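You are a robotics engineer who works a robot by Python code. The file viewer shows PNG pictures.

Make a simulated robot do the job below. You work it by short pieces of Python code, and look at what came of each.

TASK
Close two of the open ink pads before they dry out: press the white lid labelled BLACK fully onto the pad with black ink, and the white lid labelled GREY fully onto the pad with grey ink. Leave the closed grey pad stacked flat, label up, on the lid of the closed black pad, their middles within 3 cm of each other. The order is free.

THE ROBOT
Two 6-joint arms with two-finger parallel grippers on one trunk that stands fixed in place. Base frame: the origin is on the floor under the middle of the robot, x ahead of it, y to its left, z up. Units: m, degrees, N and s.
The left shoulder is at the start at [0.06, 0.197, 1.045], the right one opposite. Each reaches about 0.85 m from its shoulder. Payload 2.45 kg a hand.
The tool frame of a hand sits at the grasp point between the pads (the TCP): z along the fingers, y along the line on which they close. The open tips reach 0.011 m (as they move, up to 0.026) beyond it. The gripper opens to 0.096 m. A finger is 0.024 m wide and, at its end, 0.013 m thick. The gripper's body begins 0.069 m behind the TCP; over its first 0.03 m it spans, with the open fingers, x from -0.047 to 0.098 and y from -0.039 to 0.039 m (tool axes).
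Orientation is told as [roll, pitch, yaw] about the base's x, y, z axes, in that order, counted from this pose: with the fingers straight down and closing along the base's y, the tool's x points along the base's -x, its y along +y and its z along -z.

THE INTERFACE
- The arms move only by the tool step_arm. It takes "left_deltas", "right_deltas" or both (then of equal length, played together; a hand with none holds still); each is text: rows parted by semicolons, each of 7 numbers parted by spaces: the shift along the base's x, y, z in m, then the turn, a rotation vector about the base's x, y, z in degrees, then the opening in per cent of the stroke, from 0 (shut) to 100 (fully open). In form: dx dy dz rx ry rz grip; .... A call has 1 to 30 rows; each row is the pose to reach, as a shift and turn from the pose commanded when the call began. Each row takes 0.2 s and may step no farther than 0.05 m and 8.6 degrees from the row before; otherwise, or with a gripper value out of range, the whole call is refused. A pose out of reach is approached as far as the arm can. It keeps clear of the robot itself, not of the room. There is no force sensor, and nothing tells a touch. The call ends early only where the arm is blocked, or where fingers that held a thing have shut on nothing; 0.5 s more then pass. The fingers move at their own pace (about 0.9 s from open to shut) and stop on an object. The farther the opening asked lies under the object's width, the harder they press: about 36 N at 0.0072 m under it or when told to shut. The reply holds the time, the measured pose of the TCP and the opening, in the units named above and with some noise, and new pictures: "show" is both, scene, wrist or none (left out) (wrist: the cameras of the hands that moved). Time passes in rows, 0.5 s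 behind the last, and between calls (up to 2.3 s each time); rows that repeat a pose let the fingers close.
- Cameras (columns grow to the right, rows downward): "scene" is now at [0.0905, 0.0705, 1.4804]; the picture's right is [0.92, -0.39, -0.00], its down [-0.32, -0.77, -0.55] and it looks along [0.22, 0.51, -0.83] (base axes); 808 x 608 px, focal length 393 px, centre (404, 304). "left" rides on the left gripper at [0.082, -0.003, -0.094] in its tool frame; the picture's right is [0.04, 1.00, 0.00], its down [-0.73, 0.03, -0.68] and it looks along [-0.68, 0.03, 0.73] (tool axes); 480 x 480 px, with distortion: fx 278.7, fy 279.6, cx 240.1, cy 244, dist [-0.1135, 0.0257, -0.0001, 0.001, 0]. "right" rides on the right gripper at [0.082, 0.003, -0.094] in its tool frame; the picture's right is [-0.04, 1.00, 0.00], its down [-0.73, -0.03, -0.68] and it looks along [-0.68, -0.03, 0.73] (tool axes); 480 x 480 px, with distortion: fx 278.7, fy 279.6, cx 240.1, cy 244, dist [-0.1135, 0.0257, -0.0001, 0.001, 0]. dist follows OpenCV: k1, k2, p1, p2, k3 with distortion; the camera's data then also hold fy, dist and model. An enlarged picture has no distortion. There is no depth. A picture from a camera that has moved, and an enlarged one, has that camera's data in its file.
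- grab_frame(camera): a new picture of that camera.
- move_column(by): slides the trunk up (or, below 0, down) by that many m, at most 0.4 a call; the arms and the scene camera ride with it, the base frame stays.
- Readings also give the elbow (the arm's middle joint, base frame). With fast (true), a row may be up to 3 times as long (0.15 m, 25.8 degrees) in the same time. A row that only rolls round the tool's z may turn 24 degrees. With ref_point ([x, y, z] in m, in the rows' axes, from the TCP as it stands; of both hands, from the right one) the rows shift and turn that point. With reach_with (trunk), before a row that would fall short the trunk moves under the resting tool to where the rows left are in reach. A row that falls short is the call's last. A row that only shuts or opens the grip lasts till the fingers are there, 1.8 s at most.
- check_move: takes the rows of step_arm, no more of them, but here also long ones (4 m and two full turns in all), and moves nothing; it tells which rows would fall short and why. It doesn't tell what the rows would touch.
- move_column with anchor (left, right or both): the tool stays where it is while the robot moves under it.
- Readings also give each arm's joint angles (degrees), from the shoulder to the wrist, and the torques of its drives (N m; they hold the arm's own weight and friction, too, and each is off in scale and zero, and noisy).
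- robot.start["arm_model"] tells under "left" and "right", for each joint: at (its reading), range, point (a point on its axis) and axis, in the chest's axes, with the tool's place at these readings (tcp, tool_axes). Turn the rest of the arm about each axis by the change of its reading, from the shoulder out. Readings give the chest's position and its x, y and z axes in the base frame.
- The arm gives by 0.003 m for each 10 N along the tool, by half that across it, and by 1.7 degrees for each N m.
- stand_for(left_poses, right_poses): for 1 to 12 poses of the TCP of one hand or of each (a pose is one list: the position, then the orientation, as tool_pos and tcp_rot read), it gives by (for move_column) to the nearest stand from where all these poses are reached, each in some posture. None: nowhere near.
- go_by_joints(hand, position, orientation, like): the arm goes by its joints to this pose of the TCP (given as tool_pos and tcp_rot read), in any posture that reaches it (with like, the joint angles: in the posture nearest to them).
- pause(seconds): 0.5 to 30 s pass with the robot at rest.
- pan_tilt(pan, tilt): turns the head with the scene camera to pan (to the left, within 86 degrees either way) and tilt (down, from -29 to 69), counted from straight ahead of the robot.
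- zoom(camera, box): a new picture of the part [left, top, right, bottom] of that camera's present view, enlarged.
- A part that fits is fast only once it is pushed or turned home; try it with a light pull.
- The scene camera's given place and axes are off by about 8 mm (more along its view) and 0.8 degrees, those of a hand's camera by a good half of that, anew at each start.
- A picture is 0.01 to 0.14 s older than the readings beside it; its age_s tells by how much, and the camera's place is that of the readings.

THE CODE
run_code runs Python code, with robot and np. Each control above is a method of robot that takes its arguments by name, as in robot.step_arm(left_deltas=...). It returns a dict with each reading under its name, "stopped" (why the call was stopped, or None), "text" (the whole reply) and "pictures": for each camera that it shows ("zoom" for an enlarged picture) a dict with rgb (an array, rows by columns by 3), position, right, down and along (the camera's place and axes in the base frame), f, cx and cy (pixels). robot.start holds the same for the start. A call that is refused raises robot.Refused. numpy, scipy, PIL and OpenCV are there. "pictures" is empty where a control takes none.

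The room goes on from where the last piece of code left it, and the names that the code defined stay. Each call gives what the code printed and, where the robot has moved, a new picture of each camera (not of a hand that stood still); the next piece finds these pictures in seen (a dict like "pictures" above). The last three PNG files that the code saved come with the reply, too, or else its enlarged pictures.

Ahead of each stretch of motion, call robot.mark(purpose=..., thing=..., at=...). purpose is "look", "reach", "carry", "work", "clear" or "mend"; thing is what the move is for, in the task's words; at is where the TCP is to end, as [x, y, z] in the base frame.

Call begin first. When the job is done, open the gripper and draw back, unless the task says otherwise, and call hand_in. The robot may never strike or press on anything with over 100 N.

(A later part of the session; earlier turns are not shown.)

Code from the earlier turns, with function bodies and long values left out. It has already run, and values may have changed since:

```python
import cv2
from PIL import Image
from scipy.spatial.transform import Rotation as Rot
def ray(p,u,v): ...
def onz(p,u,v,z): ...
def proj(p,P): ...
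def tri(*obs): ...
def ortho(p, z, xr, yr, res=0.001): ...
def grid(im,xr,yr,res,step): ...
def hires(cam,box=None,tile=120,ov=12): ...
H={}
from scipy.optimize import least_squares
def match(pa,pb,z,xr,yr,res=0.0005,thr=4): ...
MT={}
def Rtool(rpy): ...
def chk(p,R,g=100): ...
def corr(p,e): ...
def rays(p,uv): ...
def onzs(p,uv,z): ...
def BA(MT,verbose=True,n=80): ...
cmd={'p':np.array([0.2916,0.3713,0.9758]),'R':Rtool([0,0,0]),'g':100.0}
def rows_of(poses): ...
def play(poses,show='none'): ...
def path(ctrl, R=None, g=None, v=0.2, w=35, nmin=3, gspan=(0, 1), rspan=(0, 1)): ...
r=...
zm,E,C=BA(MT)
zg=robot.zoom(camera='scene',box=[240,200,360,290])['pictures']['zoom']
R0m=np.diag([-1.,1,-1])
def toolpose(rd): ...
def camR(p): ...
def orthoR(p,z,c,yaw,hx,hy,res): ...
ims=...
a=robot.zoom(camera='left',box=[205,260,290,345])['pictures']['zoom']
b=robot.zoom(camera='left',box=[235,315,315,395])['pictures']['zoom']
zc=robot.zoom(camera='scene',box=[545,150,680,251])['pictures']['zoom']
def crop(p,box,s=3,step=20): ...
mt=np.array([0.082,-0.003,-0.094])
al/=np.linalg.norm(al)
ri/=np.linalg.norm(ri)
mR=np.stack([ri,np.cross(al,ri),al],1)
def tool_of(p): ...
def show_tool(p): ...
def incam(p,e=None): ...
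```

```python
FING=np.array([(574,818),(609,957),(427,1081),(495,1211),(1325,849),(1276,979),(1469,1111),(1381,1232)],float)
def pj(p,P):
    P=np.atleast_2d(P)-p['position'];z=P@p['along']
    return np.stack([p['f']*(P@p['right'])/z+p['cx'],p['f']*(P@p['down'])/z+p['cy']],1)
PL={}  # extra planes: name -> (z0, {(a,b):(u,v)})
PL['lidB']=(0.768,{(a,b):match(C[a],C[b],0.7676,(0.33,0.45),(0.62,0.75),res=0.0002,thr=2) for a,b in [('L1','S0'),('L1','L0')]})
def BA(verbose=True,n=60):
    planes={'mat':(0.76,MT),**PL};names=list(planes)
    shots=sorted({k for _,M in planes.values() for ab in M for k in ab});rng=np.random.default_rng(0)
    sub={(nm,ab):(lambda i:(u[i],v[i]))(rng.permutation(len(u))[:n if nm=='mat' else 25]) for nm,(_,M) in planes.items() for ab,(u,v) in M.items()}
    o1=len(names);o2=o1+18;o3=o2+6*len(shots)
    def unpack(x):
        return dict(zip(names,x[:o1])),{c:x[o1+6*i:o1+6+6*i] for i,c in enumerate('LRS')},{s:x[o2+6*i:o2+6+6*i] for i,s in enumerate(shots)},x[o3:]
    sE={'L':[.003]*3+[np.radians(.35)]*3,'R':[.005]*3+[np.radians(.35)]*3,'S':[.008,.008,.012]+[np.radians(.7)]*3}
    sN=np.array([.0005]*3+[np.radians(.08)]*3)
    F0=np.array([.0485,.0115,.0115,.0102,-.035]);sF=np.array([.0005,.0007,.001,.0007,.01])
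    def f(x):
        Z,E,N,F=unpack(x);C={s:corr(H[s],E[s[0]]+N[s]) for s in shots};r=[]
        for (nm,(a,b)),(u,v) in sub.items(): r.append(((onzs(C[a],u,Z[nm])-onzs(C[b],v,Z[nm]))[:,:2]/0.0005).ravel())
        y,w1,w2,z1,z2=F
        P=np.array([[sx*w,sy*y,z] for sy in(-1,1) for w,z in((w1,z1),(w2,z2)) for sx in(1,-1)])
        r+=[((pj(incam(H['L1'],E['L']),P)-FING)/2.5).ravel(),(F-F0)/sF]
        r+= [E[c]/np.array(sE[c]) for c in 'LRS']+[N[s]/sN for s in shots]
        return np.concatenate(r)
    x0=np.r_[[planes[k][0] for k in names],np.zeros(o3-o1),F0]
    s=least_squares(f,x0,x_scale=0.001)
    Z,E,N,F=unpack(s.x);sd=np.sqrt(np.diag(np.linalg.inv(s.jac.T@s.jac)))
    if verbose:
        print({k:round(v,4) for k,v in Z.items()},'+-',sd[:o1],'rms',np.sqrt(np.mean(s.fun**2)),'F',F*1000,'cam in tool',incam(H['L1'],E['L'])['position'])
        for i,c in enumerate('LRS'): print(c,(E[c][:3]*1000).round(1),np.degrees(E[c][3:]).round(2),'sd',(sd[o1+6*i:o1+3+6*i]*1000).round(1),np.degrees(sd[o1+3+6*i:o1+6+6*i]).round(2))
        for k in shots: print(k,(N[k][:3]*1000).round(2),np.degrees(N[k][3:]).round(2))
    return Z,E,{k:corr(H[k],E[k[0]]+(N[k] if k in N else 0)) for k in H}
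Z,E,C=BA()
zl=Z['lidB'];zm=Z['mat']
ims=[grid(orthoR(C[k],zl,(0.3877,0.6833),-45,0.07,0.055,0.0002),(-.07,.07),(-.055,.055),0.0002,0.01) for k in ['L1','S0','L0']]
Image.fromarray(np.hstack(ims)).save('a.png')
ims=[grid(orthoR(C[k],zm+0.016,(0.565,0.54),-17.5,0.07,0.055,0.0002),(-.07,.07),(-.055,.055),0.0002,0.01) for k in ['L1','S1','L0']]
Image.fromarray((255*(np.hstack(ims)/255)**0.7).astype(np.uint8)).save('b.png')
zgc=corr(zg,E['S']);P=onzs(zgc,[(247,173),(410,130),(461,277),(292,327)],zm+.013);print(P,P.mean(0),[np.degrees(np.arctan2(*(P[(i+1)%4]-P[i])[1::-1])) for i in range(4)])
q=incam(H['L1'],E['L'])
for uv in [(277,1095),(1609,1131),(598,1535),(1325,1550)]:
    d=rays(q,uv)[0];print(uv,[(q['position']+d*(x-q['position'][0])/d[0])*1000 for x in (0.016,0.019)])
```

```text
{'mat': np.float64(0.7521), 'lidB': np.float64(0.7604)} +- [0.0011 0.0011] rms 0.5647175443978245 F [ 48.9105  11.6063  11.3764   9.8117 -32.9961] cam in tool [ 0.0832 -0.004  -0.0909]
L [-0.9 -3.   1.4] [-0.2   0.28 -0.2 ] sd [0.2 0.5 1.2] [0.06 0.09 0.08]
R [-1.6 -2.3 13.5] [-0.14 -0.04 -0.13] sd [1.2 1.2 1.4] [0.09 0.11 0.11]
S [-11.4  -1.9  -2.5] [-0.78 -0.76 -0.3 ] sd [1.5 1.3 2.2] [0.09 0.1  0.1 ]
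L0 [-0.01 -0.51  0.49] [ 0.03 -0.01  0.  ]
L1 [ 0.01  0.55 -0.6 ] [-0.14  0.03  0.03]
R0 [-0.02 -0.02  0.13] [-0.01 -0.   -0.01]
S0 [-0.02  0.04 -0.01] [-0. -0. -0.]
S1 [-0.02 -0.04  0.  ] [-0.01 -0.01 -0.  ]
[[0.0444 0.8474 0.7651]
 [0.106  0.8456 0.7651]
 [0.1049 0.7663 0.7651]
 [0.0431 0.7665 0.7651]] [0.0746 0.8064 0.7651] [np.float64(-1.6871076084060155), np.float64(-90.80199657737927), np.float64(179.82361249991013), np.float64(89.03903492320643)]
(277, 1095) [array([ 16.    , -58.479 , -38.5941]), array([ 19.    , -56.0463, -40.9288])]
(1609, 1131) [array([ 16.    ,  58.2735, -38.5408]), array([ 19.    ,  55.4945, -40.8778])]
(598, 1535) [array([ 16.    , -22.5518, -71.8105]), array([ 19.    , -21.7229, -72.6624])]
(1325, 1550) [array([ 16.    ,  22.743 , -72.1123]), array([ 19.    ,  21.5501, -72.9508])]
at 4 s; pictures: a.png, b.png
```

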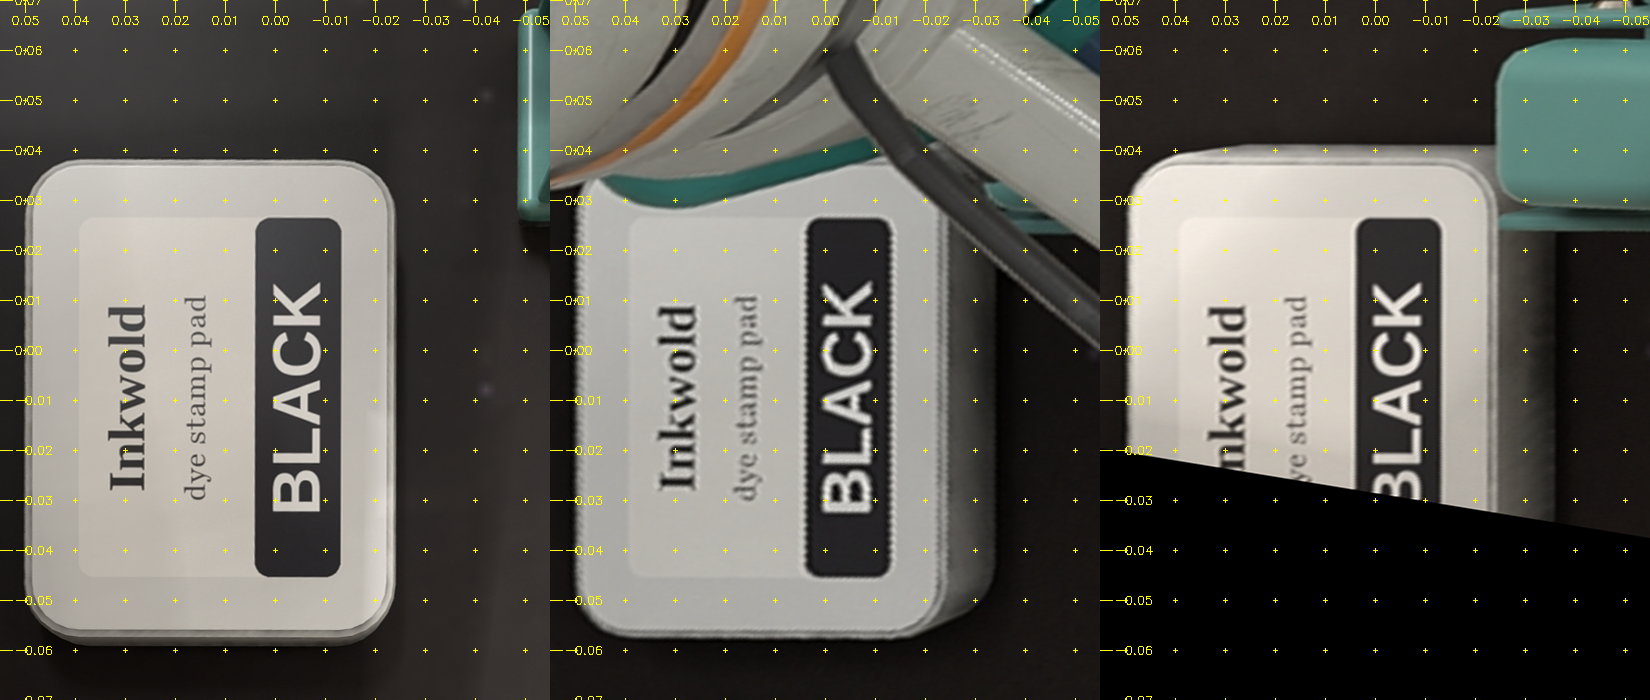

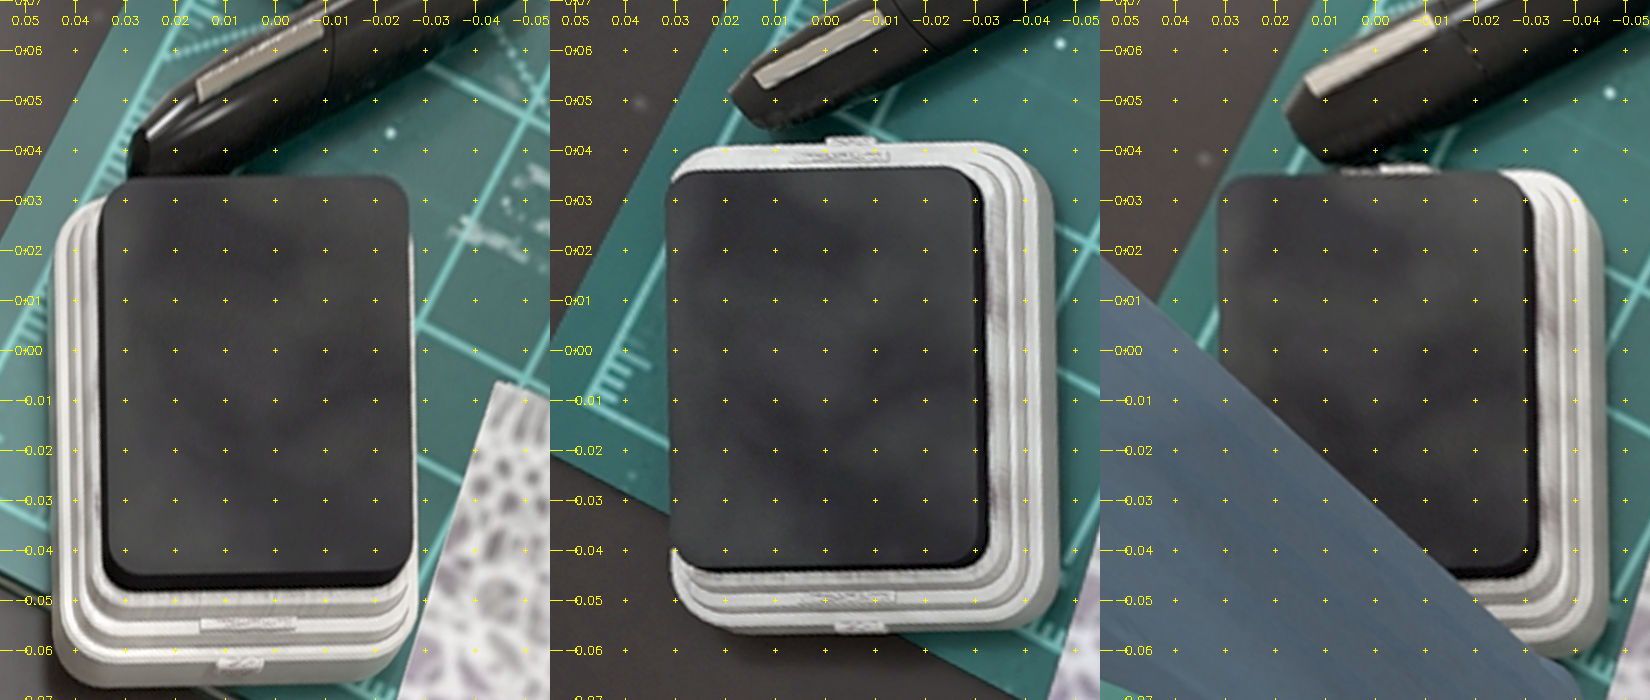

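```python
cmd['p']=cmd['p']+np.array([0.0008,0.0013,0.0])
T=[0.3902,0.6991,0.7745]
ps=path([[0.3902,0.6991,0.85],[0.3902,0.6991,0.81],T],Rtool([0,0,-45]),g=92,v=0.11)
c=robot.check_move(left_deltas=rows_of(ps))['text'];print(len(ps),c)
if 'every row' in c:
    robot.mark(purpose='reach',thing='white lid labelled BLACK',at=T)
    r=play(ps)
    H['L2']=hires('left',[0,60,480,400]);print(show_tool(H['L2']))
    Image.fromarray(H['L2']['rgb']).save('a.png')
```

```text
8 every row is in reach
stopped None | cmd [0.3902 0.6991 0.7745] [  0.   0. -45.] | err mm [-1.1  0.2  1.7]
time_s: 5.5
left_tool_pos: [0.3891, 0.6993, 0.7762]
left_tcp_rot: [0.0, 0.1, -44.9]
left_grip_width: 0.088
left_joint angles: [55.9, 57.2, 0.0, 44.3, -12.6, 62.2, -96.5]
left_joint torques: [-4.8, -28.58, 0.41, -6.07, -0.17, -0.1, 0.04]
left_elbow: [0.2289, 0.4837, 1.1023]
left joints allow a turn about the tool's z of: [70.0, -270.0]
trunk travel left (down, up): [-0.52, 0.07]
chest position: [0.0019, -0.0008, 1.0442]
chest axes: [[1.0, 0.0, -0.0006], [0.0, 1.0, -0.0001], [0.0006, 0.0001, 1.0]]
(array([0.3882, 0.6997, 0.7754]), array([  0.  ,   0.25, -44.86]))
at 6 s; pictures: scene, left, a.png
```

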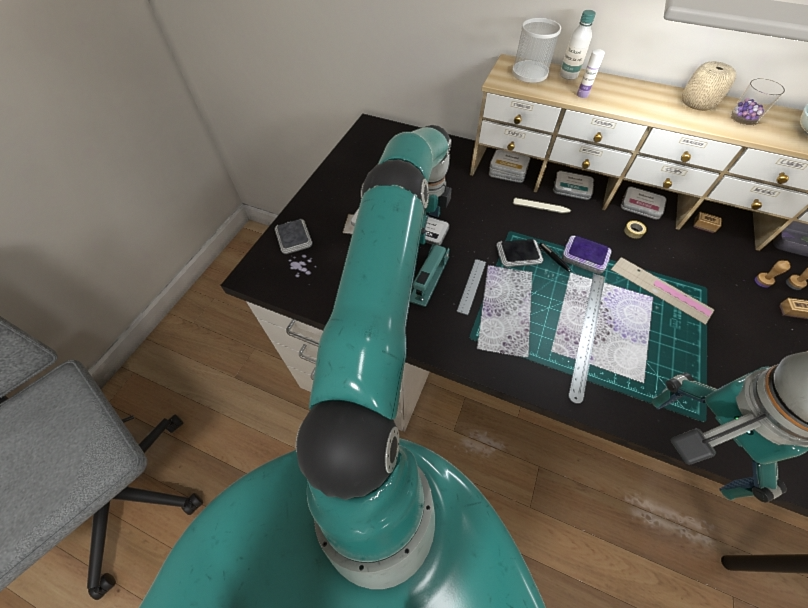

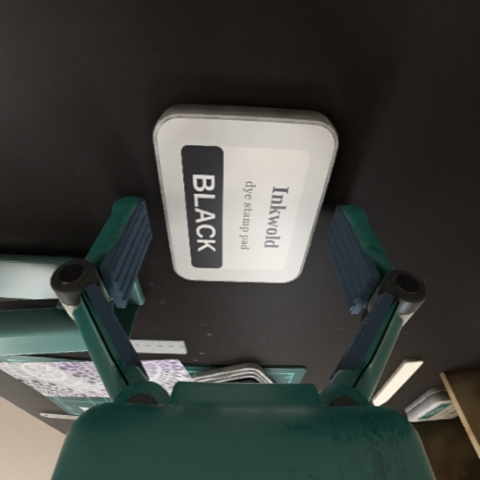

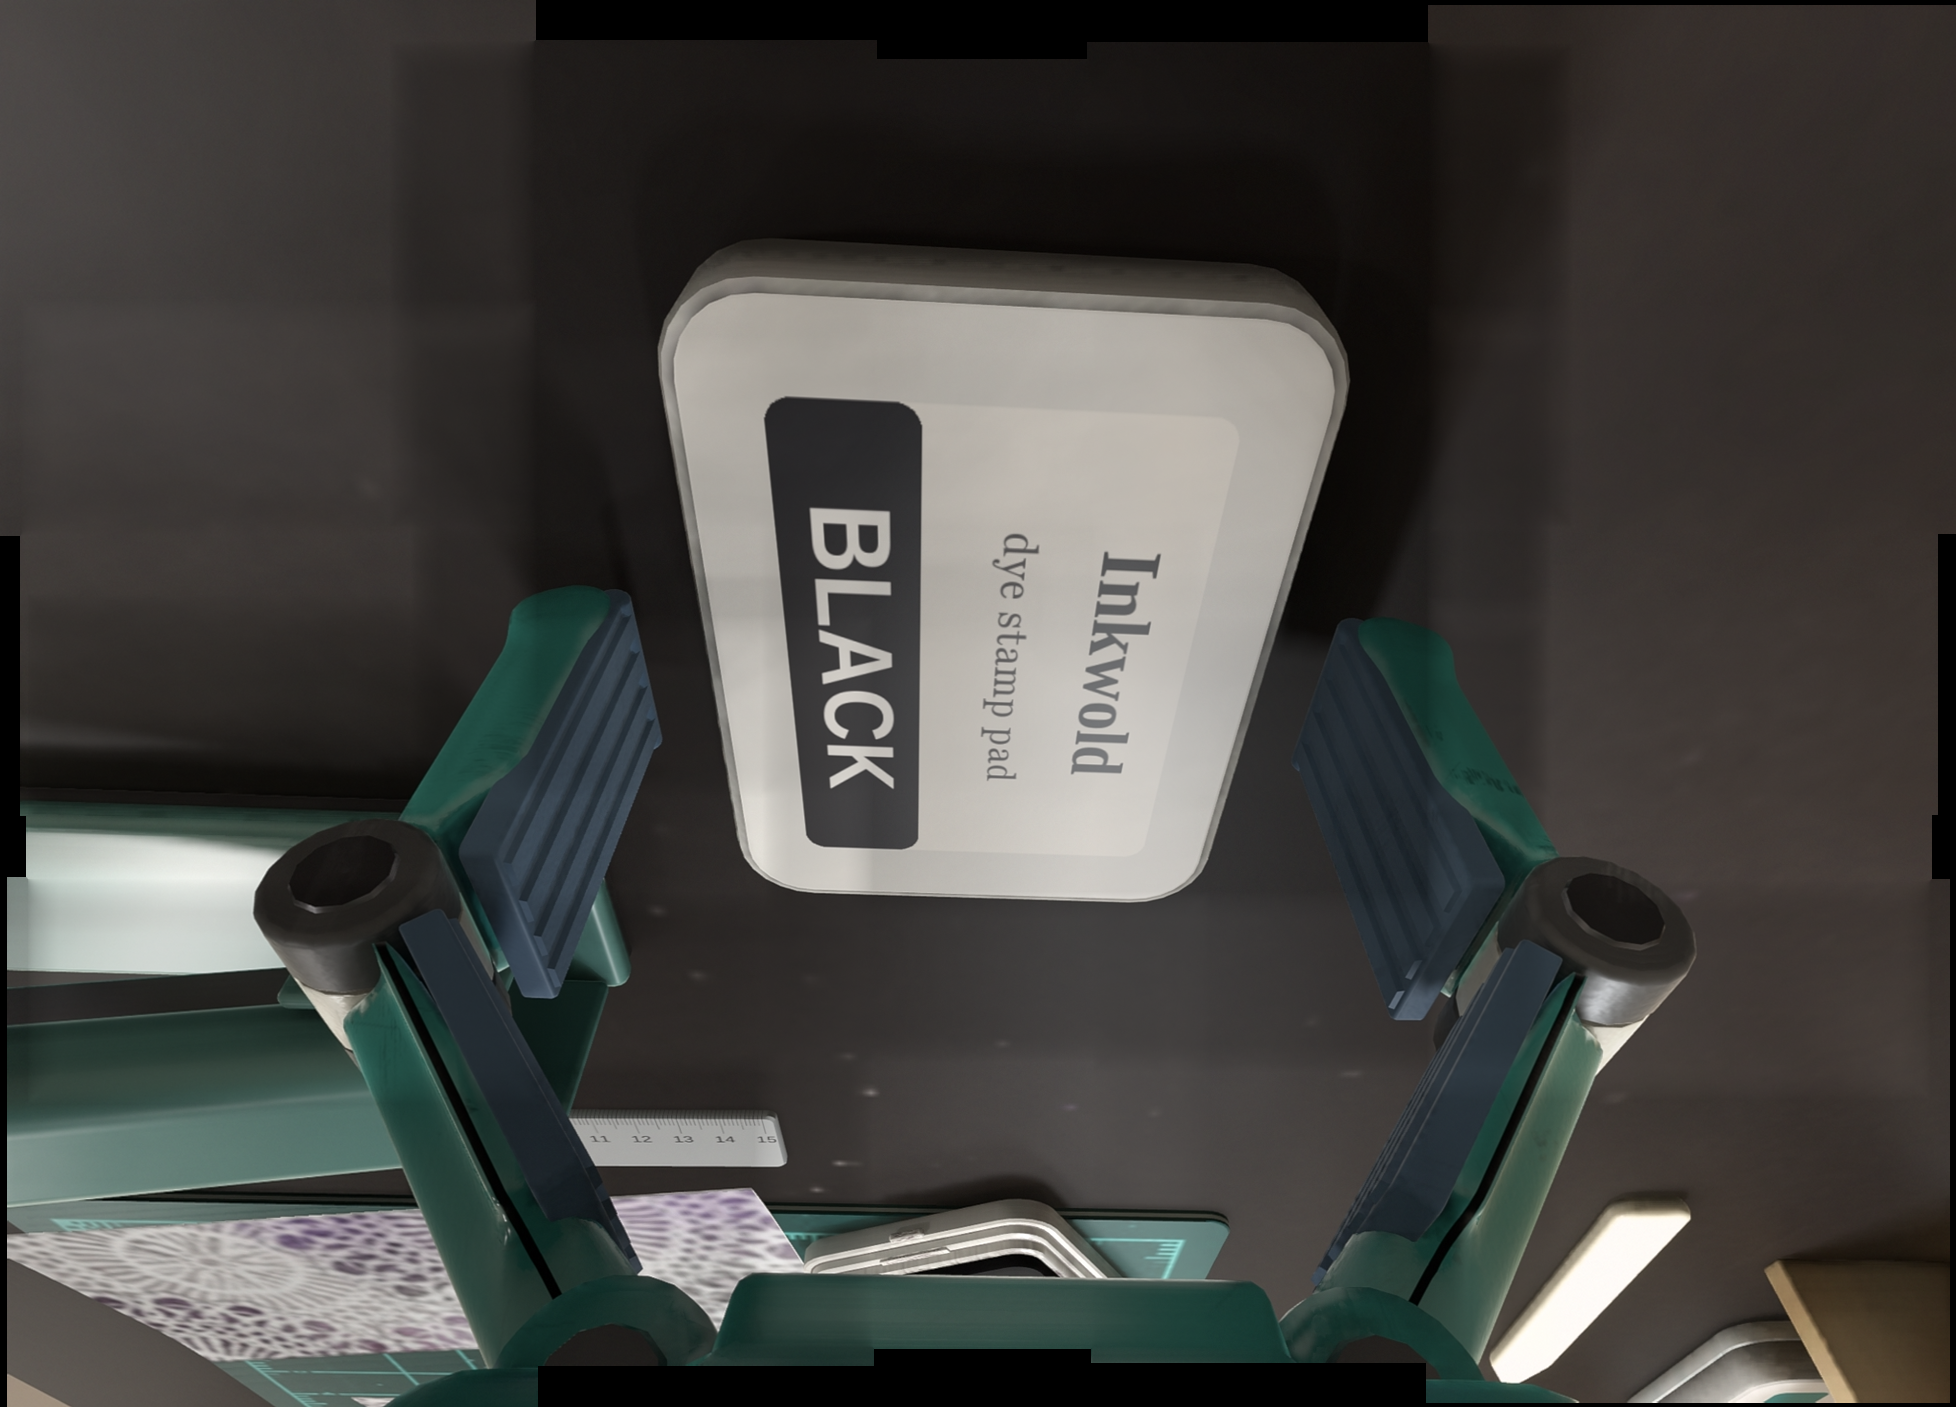

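```python
from scipy.ndimage import map_coordinates,gaussian_filter1d
PL['lidB'][1][('L2','L1')]=match(corr(H['L2'],E['L']),C['L1'],zl,(0.33,0.45),(0.62,0.75),res=0.0002,thr=2)
MT['L2','L1']=match(corr(H['L2'],E['L']),C['L1'],zm,(0.35,0.65),(0.3,0.65),thr=2);print(len(MT['L2','L1'][0]),len(PL['lidB'][1][('L2','L1')][0]))
Z,E,C=BA();zl=Z['lidB'];zm=Z['mat']
def ring(hx,hy,r,z,ns=14,nc=5):
    P=[];N=[]
    for k in range(4):
        a=k*np.pi/2;n=np.array([np.cos(a),np.sin(a)]);t=np.array([-n[1],n[0]]);d,l=(hx,hy) if k%2==0 else (hy,hx)
        for s in np.linspace(-1,1,ns): P.append(n*d+t*s*(l-r));N.append(n)
        for b in np.linspace(0,np.pi/2,nc+2)[1:-1]:
            m=n*np.cos(b)+t*np.sin(b);P.append(n*(d-r)+t*(l-r)+r*m);N.append(m)
    return np.c_[np.array(P),np.full(len(P),z)],np.c_[np.array(N),np.zeros(len(P))]
def place(P,pose):
    return Rot.from_euler('xyz',pose[3:6]).apply(P)+pose[:3]
def gray(p): return cv2.cvtColor(p['rgb'],cv2.COLOR_RGB2GRAY).astype(np.float32)
def find_edges(p,G,P,N,pol,w):
    u=pj(p,P);tn=pj(p,P+np.cross([0,0,1],N)*1e-4)-u;tn/=np.linalg.norm(tn,axis=1)[:,None];n=np.c_[-tn[:,1],tn[:,0]]
    n*=np.sign(np.sum(n*(pj(p,P+N*1e-4)-u),1))[:,None]
    s=np.arange(-w-2,w+2.01,0.25);pr=0
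    for o in (-2,-1,0,1,2):
        q=u[:,None]+n[:,None]*s[None,:,None]+tn[:,None]*o
        pr=pr+map_coordinates(G,[q[...,1],q[...,0]],order=1,mode='nearest')/5
    g=gaussian_filter1d(pr,3,axis=1,order=1)*4;g=np.abs(g) if pol==0 else g*pol
    g[:,:8]=0;g[:,-8:]=0;i=g.argmax(1)
    return u+n*s[i][:,None],n,g.max(1)*((i>8)&(i<len(s)-9))
def fit(views,model,x0,free,ws=(10,5,3),gmin=3):
    # model(x) -> list of (P,N,pol,selector) in world
    x=np.array(x0,float);free=np.array(free);Gs=[gray(p) for p in views]
    for w in ws:
        obs=[]
        for vi,(p,G) in enumerate(zip(views,Gs)):
            for ri,(P,N,pol,sel) in enumerate(model(x)):
                q,n,g=find_edges(p,G,P,N,pol,w);d=p['position']-P;d/=np.linalg.norm(d,axis=1)[:,None]
                ok=(g>gmin)&sel(np.sum(d*N,1),vi,P);obs.append((vi,ri,ok,q[ok],n[ok]))
        def f(y):
            xx=x.copy();xx[free]=y;M=model(xx)
            return np.concatenate([np.sum((pj(views[vi],M[ri][0][ok])-q)*n,1) for vi,ri,ok,q,n in obs if ok.any()])
        s=least_squares(f,x[free],loss='cauchy',f_scale=max(0.5,w/5),x_scale=0.001);x[free]=s.x
    return x,float(np.median(np.abs(s.fun))),len(s.fun)
def draw(p,rings,s=2,m=30,cols=[(255,0,0),(0,255,0),(0,160,255),(255,255,0),(255,0,255),(0,255,255)]):
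    U=[pj(p,P[0] if isinstance(P,tuple) else P) for P in rings];A=np.vstack(U);l,t=A.min(0)-m;r_,b=A.max(0)+m
    im=cv2.warpAffine(p['rgb'],np.array([[s,0,-l*s],[0,s,-t*s]]),(int((r_-l)*s),int((b-t)*s)),flags=cv2.INTER_CUBIC);im=(255*(im/255.)**0.75).astype(np.uint8)
    for k,u in enumerate(U):
        for a in u: cv2.circle(im,(int(round((a[0]-l)*s)),int(round((a[1]-t)*s))),1,cols[k%len(cols)],-1)
    return im
def hcat(ims):
    h=max(i.shape[0] for i in ims);return np.hstack([np.pad(i,((0,h-i.shape[0]),(0,4),(0,0))) for i in ims])
def mk(x,hx,hy,r,z,pol,sel):
    P,N=ring(hx,hy,r,z);return place(P,x),Rot.from_euler('xyz',x[3:6]).apply(N),pol,sel
ALL=lambda c,v,P:np.ones(len(c),bool);NEAR=lambda c,v,P:c>0.15;FAR=lambda c,v,P:c<-0.05
def lid_top(x): return [mk(x,x[6],x[7],x[8],0,-1,lambda c,v,P:c>-0.55)]
def lid_model(x): # origin: middle of the top
    return [mk(x,x[6],x[7],x[8],0,-1,lambda c,v,P:(c>-0.5)&(v==0)),mk(x,x[9],x[10],x[11],x[12],-1,FAR),mk(x,x[9],x[10],x[11],x[13],-1,NEAR),mk(x,x[9],x[10],x[11],x[12],-1,lambda c,v,P:(c>0.15)&(v==0))]
x0=[0.3902,0.6991,zl,0,0,np.radians(-45),.0467,.0358,.0095,.0480,.0371,.0108,-.001,-.0115]
V=[C['L2'],C['L1'],C['S0'],C['L0']]
xl,e,n=fit(V,lid_model,x0,[0,1,5],ws=(6,4));xl,e,n=fit(V,lid_model,xl,[0,1,5,6,7,8,9,10,11,12,13],ws=(4,3,3),gmin=2);print(xl*1000,np.degrees(xl[5]),e,n)
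Image.fromarray(hcat([draw(V[0],lid_model(xl),1.4),draw(V[2],lid_model(xl),3)])).save('a.png')
def true_tool(k):
    q=incam(H[k],E['L']);R=camR(C[k])@camR(q).T;return C[k]['position']-R@q['position'],R
t,R=true_tool('L2');print('tool',t,'lid in tool',R.T@(xl[:3]-t))
q=incam(H['L2'],E['L'])
for uv,y in [((630,597),-.0449),((661,742),-.0449),((1340,626),.0449),((1291,762),.0449)]:
    d=rays(q,uv)[0];print(uv,(q['position']+d*(y-q['position'][1])/d[1])*1000)
```

```text
162 164
{'mat': np.float64(0.7519), 'lidB': np.float64(0.7601)} +- [0.001 0.001] rms 0.555586871311232 F [ 48.9963  11.6251  11.397    9.8091 -33.0721] cam in tool [ 0.0833 -0.0043 -0.0911]
L [-1.2 -3.   1.2] [-0.2   0.41 -0.26] sd [0.2 0.5 1.2] [0.05 0.08 0.07]
R [-1.7 -2.1 14. ] [-0.15  0.06 -0.21] sd [1.1 1.2 1.4] [0.09 0.11 0.11]
S [-10.7  -1.1  -3.2] [-0.75 -0.85 -0.41] sd [1.4 1.2 2. ] [0.09 0.09 0.1 ]
L0 [ 0.01 -0.74  0.43] [ 0.04 -0.03 -0.03]
L1 [-0.05 -0.26 -1.32] [-0.12 -0.02 -0.01]
L2 [0.19 1.   0.74] [-0.03  0.08  0.04]
R0 [-0.02 -0.02  0.14] [-0.01  0.   -0.01]
S0 [-0.02  0.04 -0.01] [-0. -0. -0.]
S1 [-0.02 -0.05  0.  ] [-0.01 -0.01 -0.  ]
[ 389.2484  700.0079  760.1394    0.        0.     -785.2966   46.5263
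   35.6214    9.5601   48.014    37.1075   11.2174   -0.3694  -11.7032] -44.99417813120822 0.22016352024476912 264
tool [0.3893 0.6991 0.7756] lid in tool [0.0007 0.0006 0.0155]
(630, 597) [  9.813  -44.9     15.5918]
(661, 742) [-14.068  -44.9     14.8801]
(1340, 626) [10.4612 44.9    14.2997]
(1291, 762) [-13.5853  44.9     14.6265]
at 6 s; pictures: a.png
```

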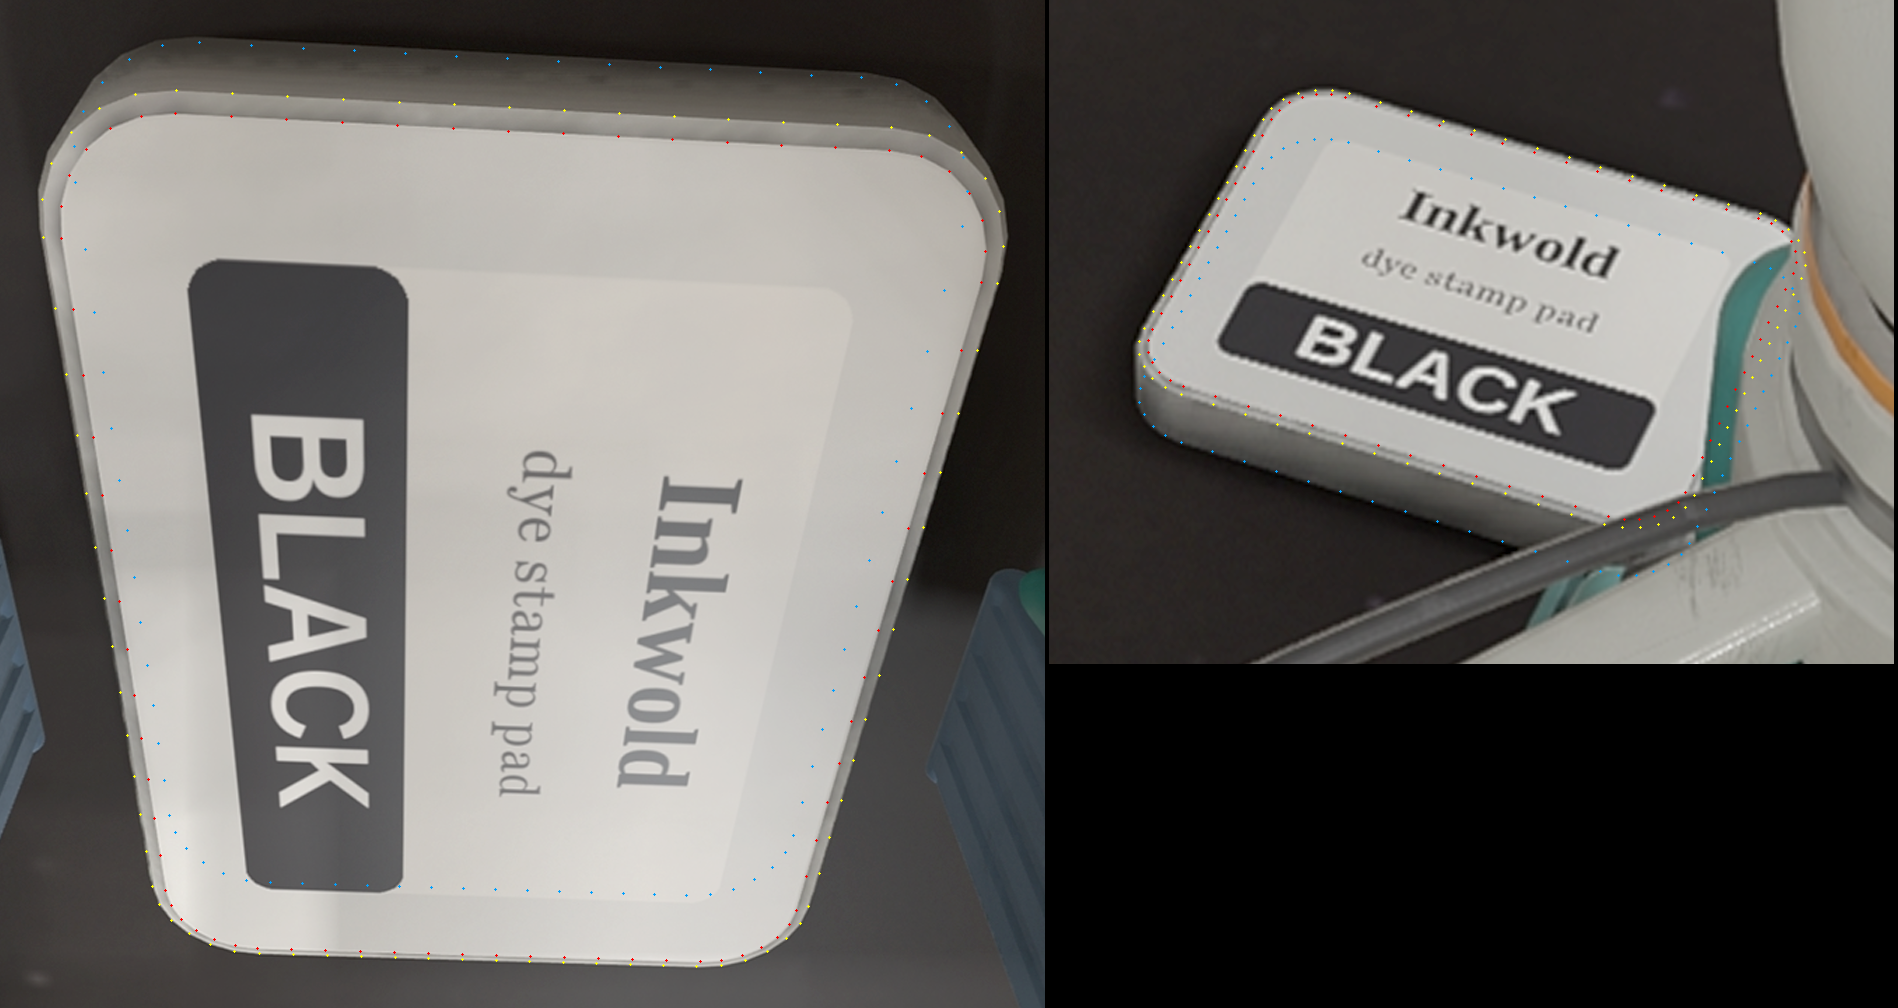

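```python
T=cmd['p']+np.array([0.0,0.0006,-0.005])
robot.mark(purpose='reach',thing='white lid labelled BLACK',at=list(T))
r=play([((cmd['p']+T)/2,cmd['R'],92),(T,cmd['R'],86),(T,cmd['R'],66)])
H['L3']=hires('left',[110,70,380,330]);print(show_tool(H['L3']))
def lid_in_tool(k,x0=None,ws=(25,14,8,4,3)):
    # frame: tool turned so that z is up, x away from the camera
    q=incam(H[k],E['L']);q=dict(q,**{a:R0m@q[a] for a in('position','right','down','along')})
    x=xl.copy();x[:6]=[0,0,-0.0105,0,0,0] if x0 is None else x0[:6]
    m=lambda x:[lid_model(x)[0],lid_model(x)[1],band(x)]
    x,e,n=fit([q],lambda x:[band(x)],x,[0,1,2,5],ws=ws)
    x,e,n=fit([q],m,x,[0,1,2,3,4,5],ws=(5,4,3))
    print('lid in hand mm',(x[:3]*1000).round(2),'deg',np.degrees(x[3:6]).round(2),'res',round(e,2),n);return x,q
BAND=[-0.0176,0.0359,0.0085,0.0035,0.]
def band(x,B=None):
    B=BAND if B is None else B
    P,N=ring(B[1],B[2],B[3],0,nc=2);P[:,1]+=B[0];P[:,0]+=B[4];return place(P,x),Rot.from_euler('xyz',x[3:6]).apply(N),1,ALL
b,e,n=fit([C['L2']],lambda b:[band(xl,b)],BAND,[0,1,2,3,4]);BAND=list(b);print(b,e,n)
lid_in_tool('L2',np.array([0,0,-0.0155,0,0,0]))
xh,q=lid_in_tool('L3')
Image.fromarray(draw(q,lid_model(xh)+[band(xh)],1.3,m=140)).save('a.png')
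```

```text
stopped None | cmd [0.3902 0.6997 0.7695] [  0.   0. -45.] | err mm [-0.5  0.1  0.8]
time_s: 6.7
left_tool_pos: [0.3897, 0.6998, 0.7703]
left_tcp_rot: [0.0, 0.1, -44.9]
left_grip_width: 0.0754
left_joint angles: [56.0, 58.1, 0.0, 43.5, -12.6, 62.1, -96.6]
left_joint torques: [-5.0, -28.08, 0.33, -5.7, -0.16, -0.1, 0.09]
left_elbow: [0.229, 0.4838, 1.0976]
left joints allow a turn about the tool's z of: [70.0, -270.0]
trunk travel left (down, up): [-0.52, 0.07]
chest position: [0.0019, -0.0009, 1.0442]
chest axes: [[1.0, 0.0, -0.0005], [0.0, 1.0, 0.0], [0.0005, 0.0, 1.0]]
(array([0.3893, 0.7003, 0.771 ]), array([  0.03,   0.27, -44.77]))
[-0.0178  0.0361  0.0087  0.0032  0.0001] 0.006637601932155393 64
lid in hand mm [ -0.65   0.55 -15.48] deg [-0.04 -0.22 -0.15] res 0.02 173
lid in hand mm [  0.12   0.06 -10.34] deg [-0.15 -0.24 -0.15] res 0.01 172
at 7 s; pictures: scene, left, a.png
```

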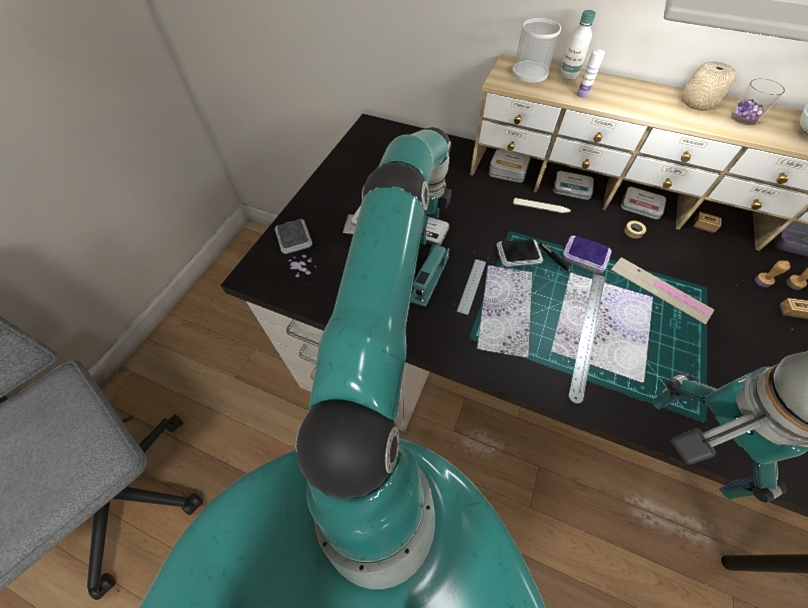

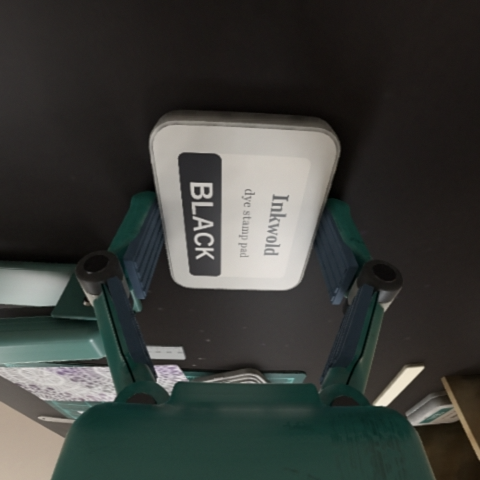

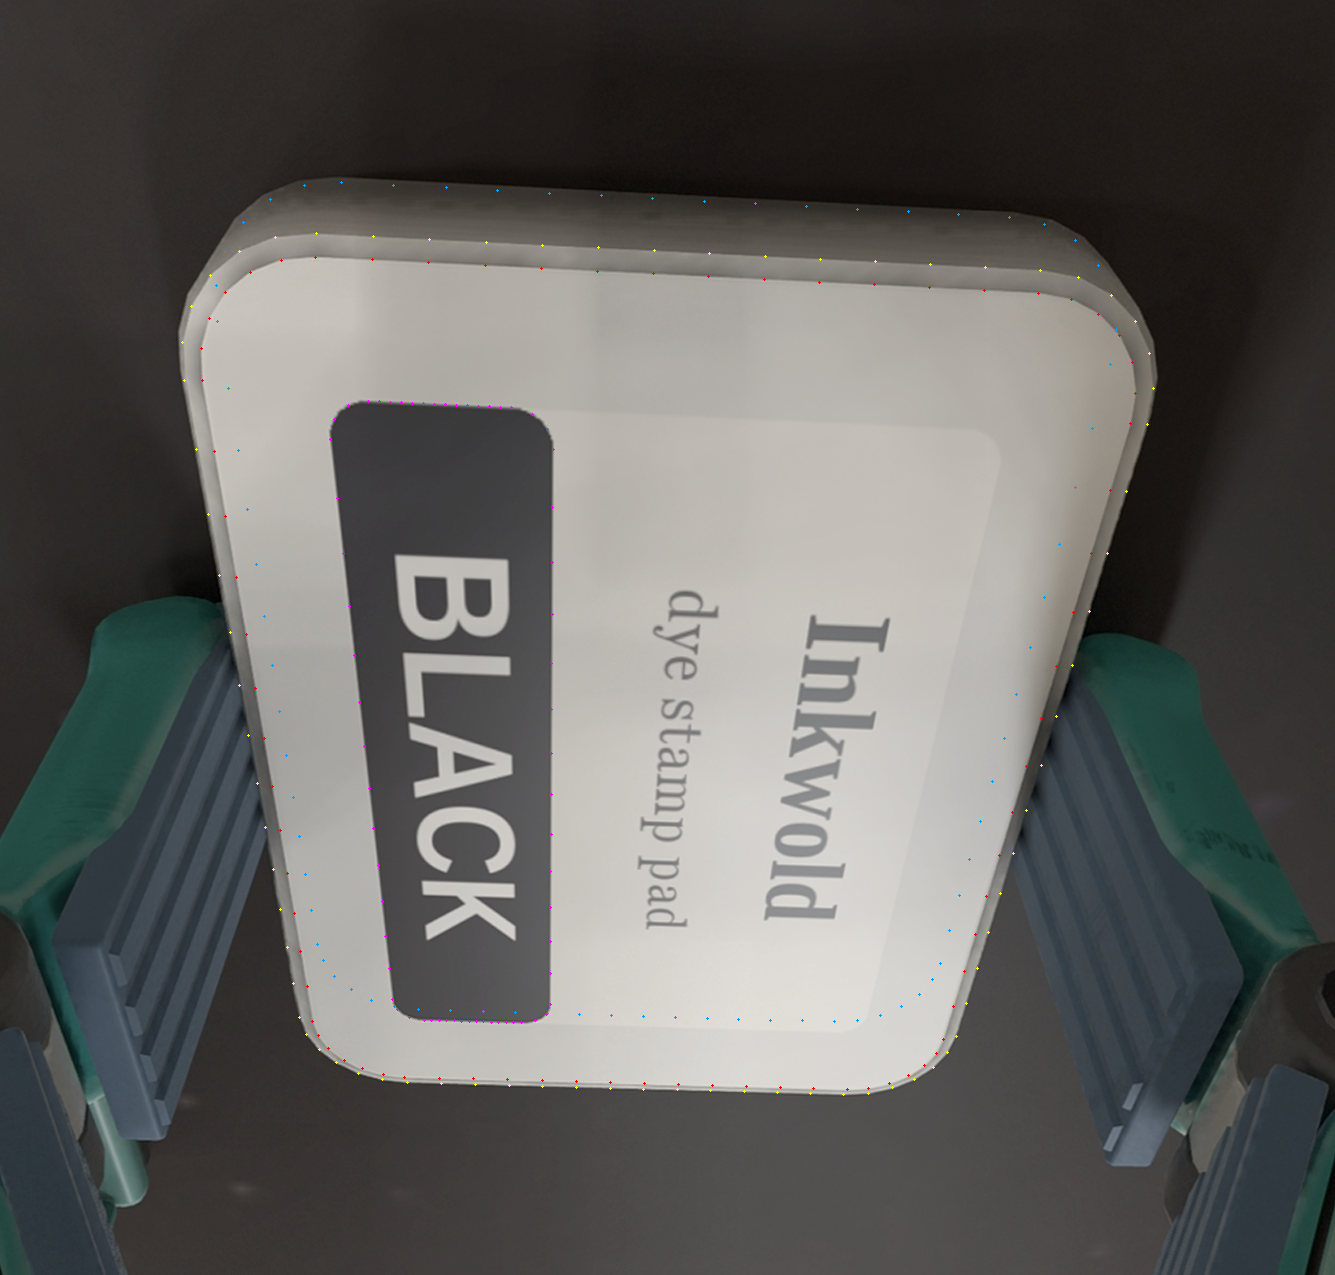

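```python
def pad_model(x): # origin: middle of felt top
    hx,hy,r=x[6:9];a,b,c=x[9:12];z1,z2,z3,z4=x[12:16];r1,r2,r3=x[16:19]
    NR=lambda c,v,P:c>0.2
    return [mk(x,hx,hy,r,0,1,FAR),mk(x,hx,hy,r,0,-1,NR),mk(x,hx,hy,r,z1,1,NEAR),
            mk(x,hx+a,hy+a,r1,z1,-1,NR),mk(x,hx+a,hy+a,r1,z2,1,NR),
            mk(x,hx+b,hy+b,r2,z2,-1,NR),mk(x,hx+b,hy+b,r2,z3,1,NR),
            mk(x,hx+c,hy+c,r3,z3,-1,lambda c,v,P:(c>0.2)|((c<-0.05)&(c>-0.3))),mk(x,hx+c,hy+c,r3,z4,-1,NR)]
def zoomc(cam,box,k):
    z=robot.zoom(camera=cam,box=box)['pictures']['zoom'];return dict(z,**{a:C[k][a] for a in('position','right','down','along')})
zb=zoomc('scene',[452,200,587,301],'S1')
x0=[0.5612,0.5435,zm+0.0143,0,0,np.radians(-16.7),.0397,.0307,.006,.0023,.0048,.0070,-.0034,-.0063,-.0097,-.0143,.007,.009,.011]
V=[C['L1'],zb,C['L0']]
xp,e,n=fit(V,lambda x:[pad_model(x)[0],pad_model(x)[2]],x0,[0,1,2,5,6,7,8,12],ws=(6,4,3),gmin=2)
xp,e,n=fit(V,pad_model,xp,[0,1,2,5,*range(6,19)],ws=(3,3,2,2),gmin=1.5);print((xp*1000).round(2),np.degrees(xp[5]),e,n)
Image.fromarray(hcat([draw(V[0],pad_model(xp),3.2,m=12),draw(V[1],pad_model(xp),3.2,m=12)])).save('a.png')
zg=zoomc('scene',[226,186,361,287],'S1')
xg=xp.copy();xg[:6]=[0.074,0.807,zl-0.0122+0.0143,0,0,np.radians(89.2)]
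xg,e,n=fit([zg],lambda x:[pad_model(x)[i] for i in (2,7,8)],xg,[0,1,5],ws=(10,6,3),gmin=2)
xg,e,n=fit([zg],pad_model,xg,[0,1,5],ws=(2,2),gmin=2);print(xg[:3],np.degrees(xg[5]),e,n)
Image.fromarray(draw(zg,pad_model(xg),3.2,m=12)).save('b.png')
```

```text
[ 562.89  543.81  766.11    0.      0.   -286.71   39.93   30.79    6.95
    2.45    5.5     6.66   -3.32   -6.     -8.57  -12.94    8.27   11.78
    8.64] -16.42702249099579 0.24770311772442985 701
[0.0721 0.8076 0.7622] 89.49303945969491 0.43119852157789895 105
at 7 s; pictures: a.png, b.png
```

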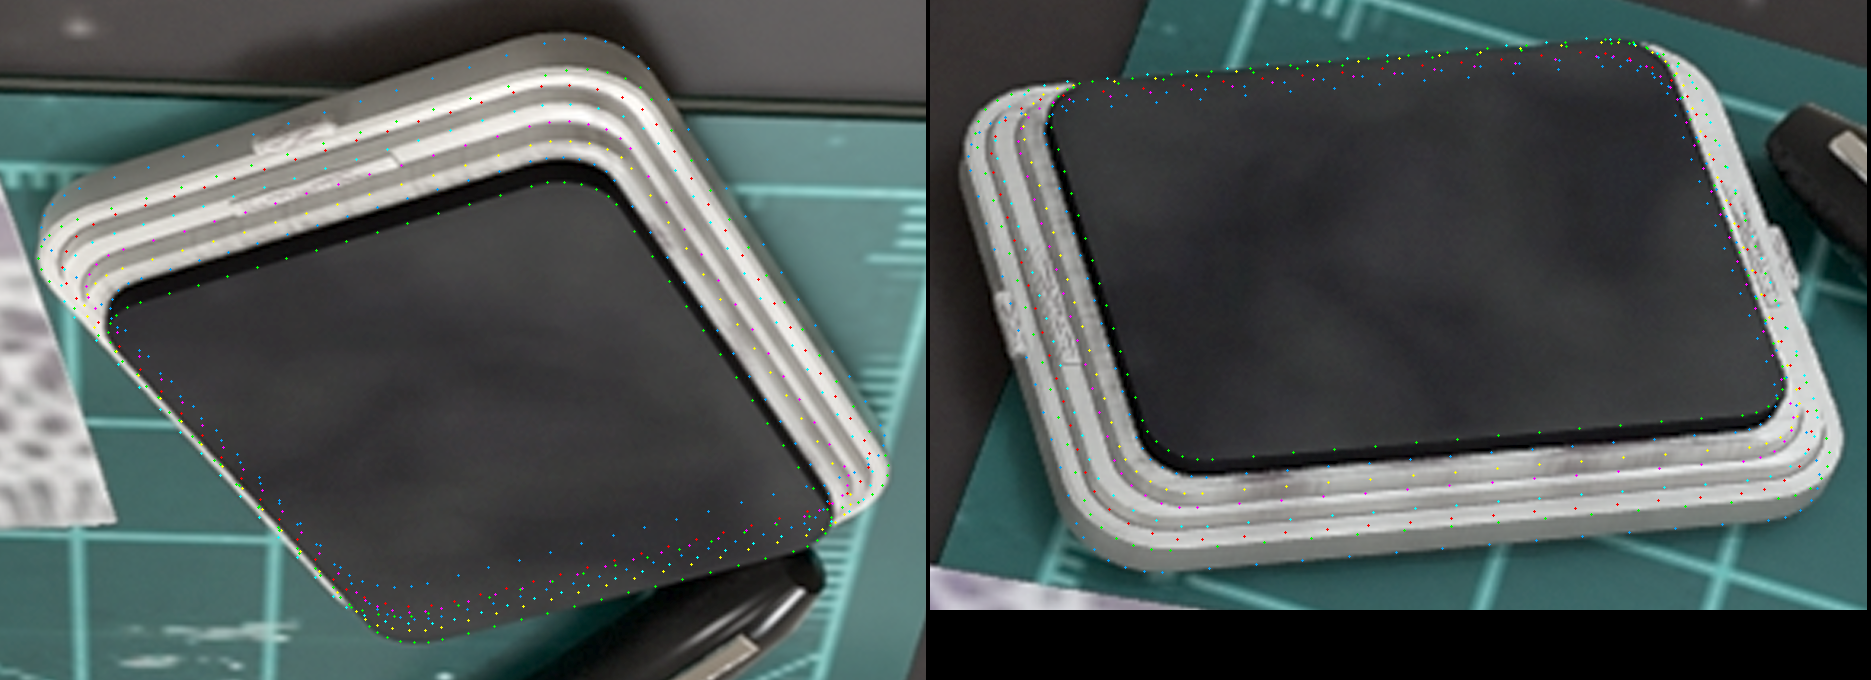

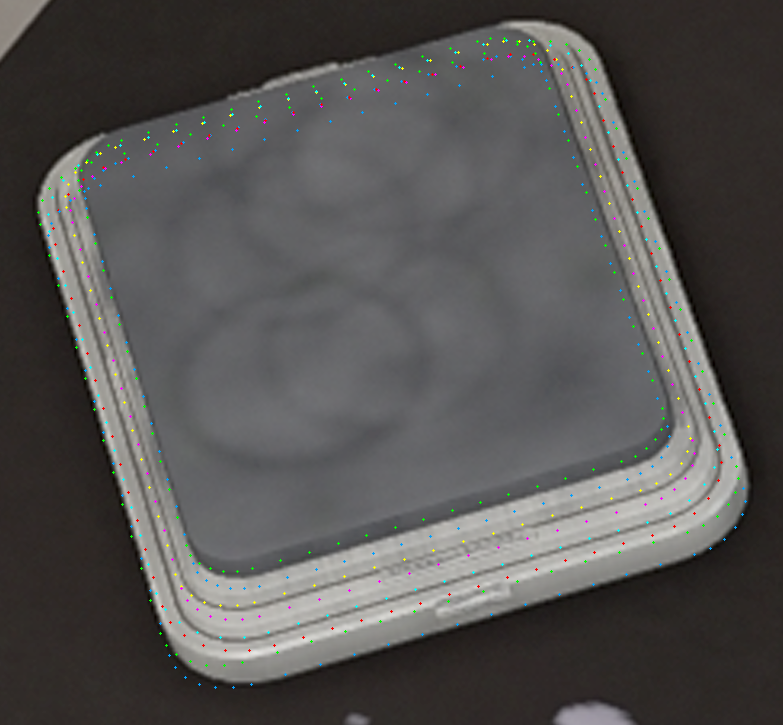

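```python
T=np.array([0.5629,0.5438,0.818])
p0=cmd['p']
ps=path([[p0[0],p0[1],0.87],[T[0]-0.02,T[1]+0.03,0.87],T],Rtool([0,0,-16.4]),v=0.17)
c=robot.check_move(left_deltas=rows_of(ps))['text'];print(len(ps),c)
if 'every row' in c:
    robot.mark(purpose='carry',thing='white lid labelled BLACK',at=list(T))
    r=play(ps)
    H['L4']=hires('left',[0,0,480,400]);print(show_tool(H['L4']))
    Image.fromarray(H['L4']['rgb']).save('a.png')
    xh,q=lid_in_tool('L4',xh)
```

```text
13 every row is in reach
stopped None | cmd [0.5629 0.5438 0.818 ] [  0.    0.  -16.4] | err mm [ 0.  -1.2  0.2]
time_s: 9.9
left_tool_pos: [0.5629, 0.5426, 0.8182]
left_tcp_rot: [-0.1, -0.1, -16.6]
left_grip_width: 0.0747
left_joint angles: [33.0, 61.6, 0.0, 37.8, -17.7, 70.3, -45.2]
left_joint torques: [-7.85, -26.93, 0.27, -6.4, -0.07, 0.13, 0.02]
left_elbow: [0.3225, 0.402, 1.1069]
left joints allow a turn about the tool's z of: [120.0, -210.0]
trunk travel left (down, up): [-0.52, 0.07]
chest position: [0.002, -0.0008, 1.0442]
chest axes: [[1.0, 0.0, -0.0006], [0.0, 1.0, -0.0001], [0.0006, 0.0001, 1.0]]
(array([0.5623, 0.5436, 0.8193]), array([ -0.02,   0.02, -16.6 ]))
lid in hand mm [  0.2    0.03 -10.46] deg [-0.06 -0.27 -0.04] res 0.02 169
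at 10 s; pictures: scene, left, a.png
```

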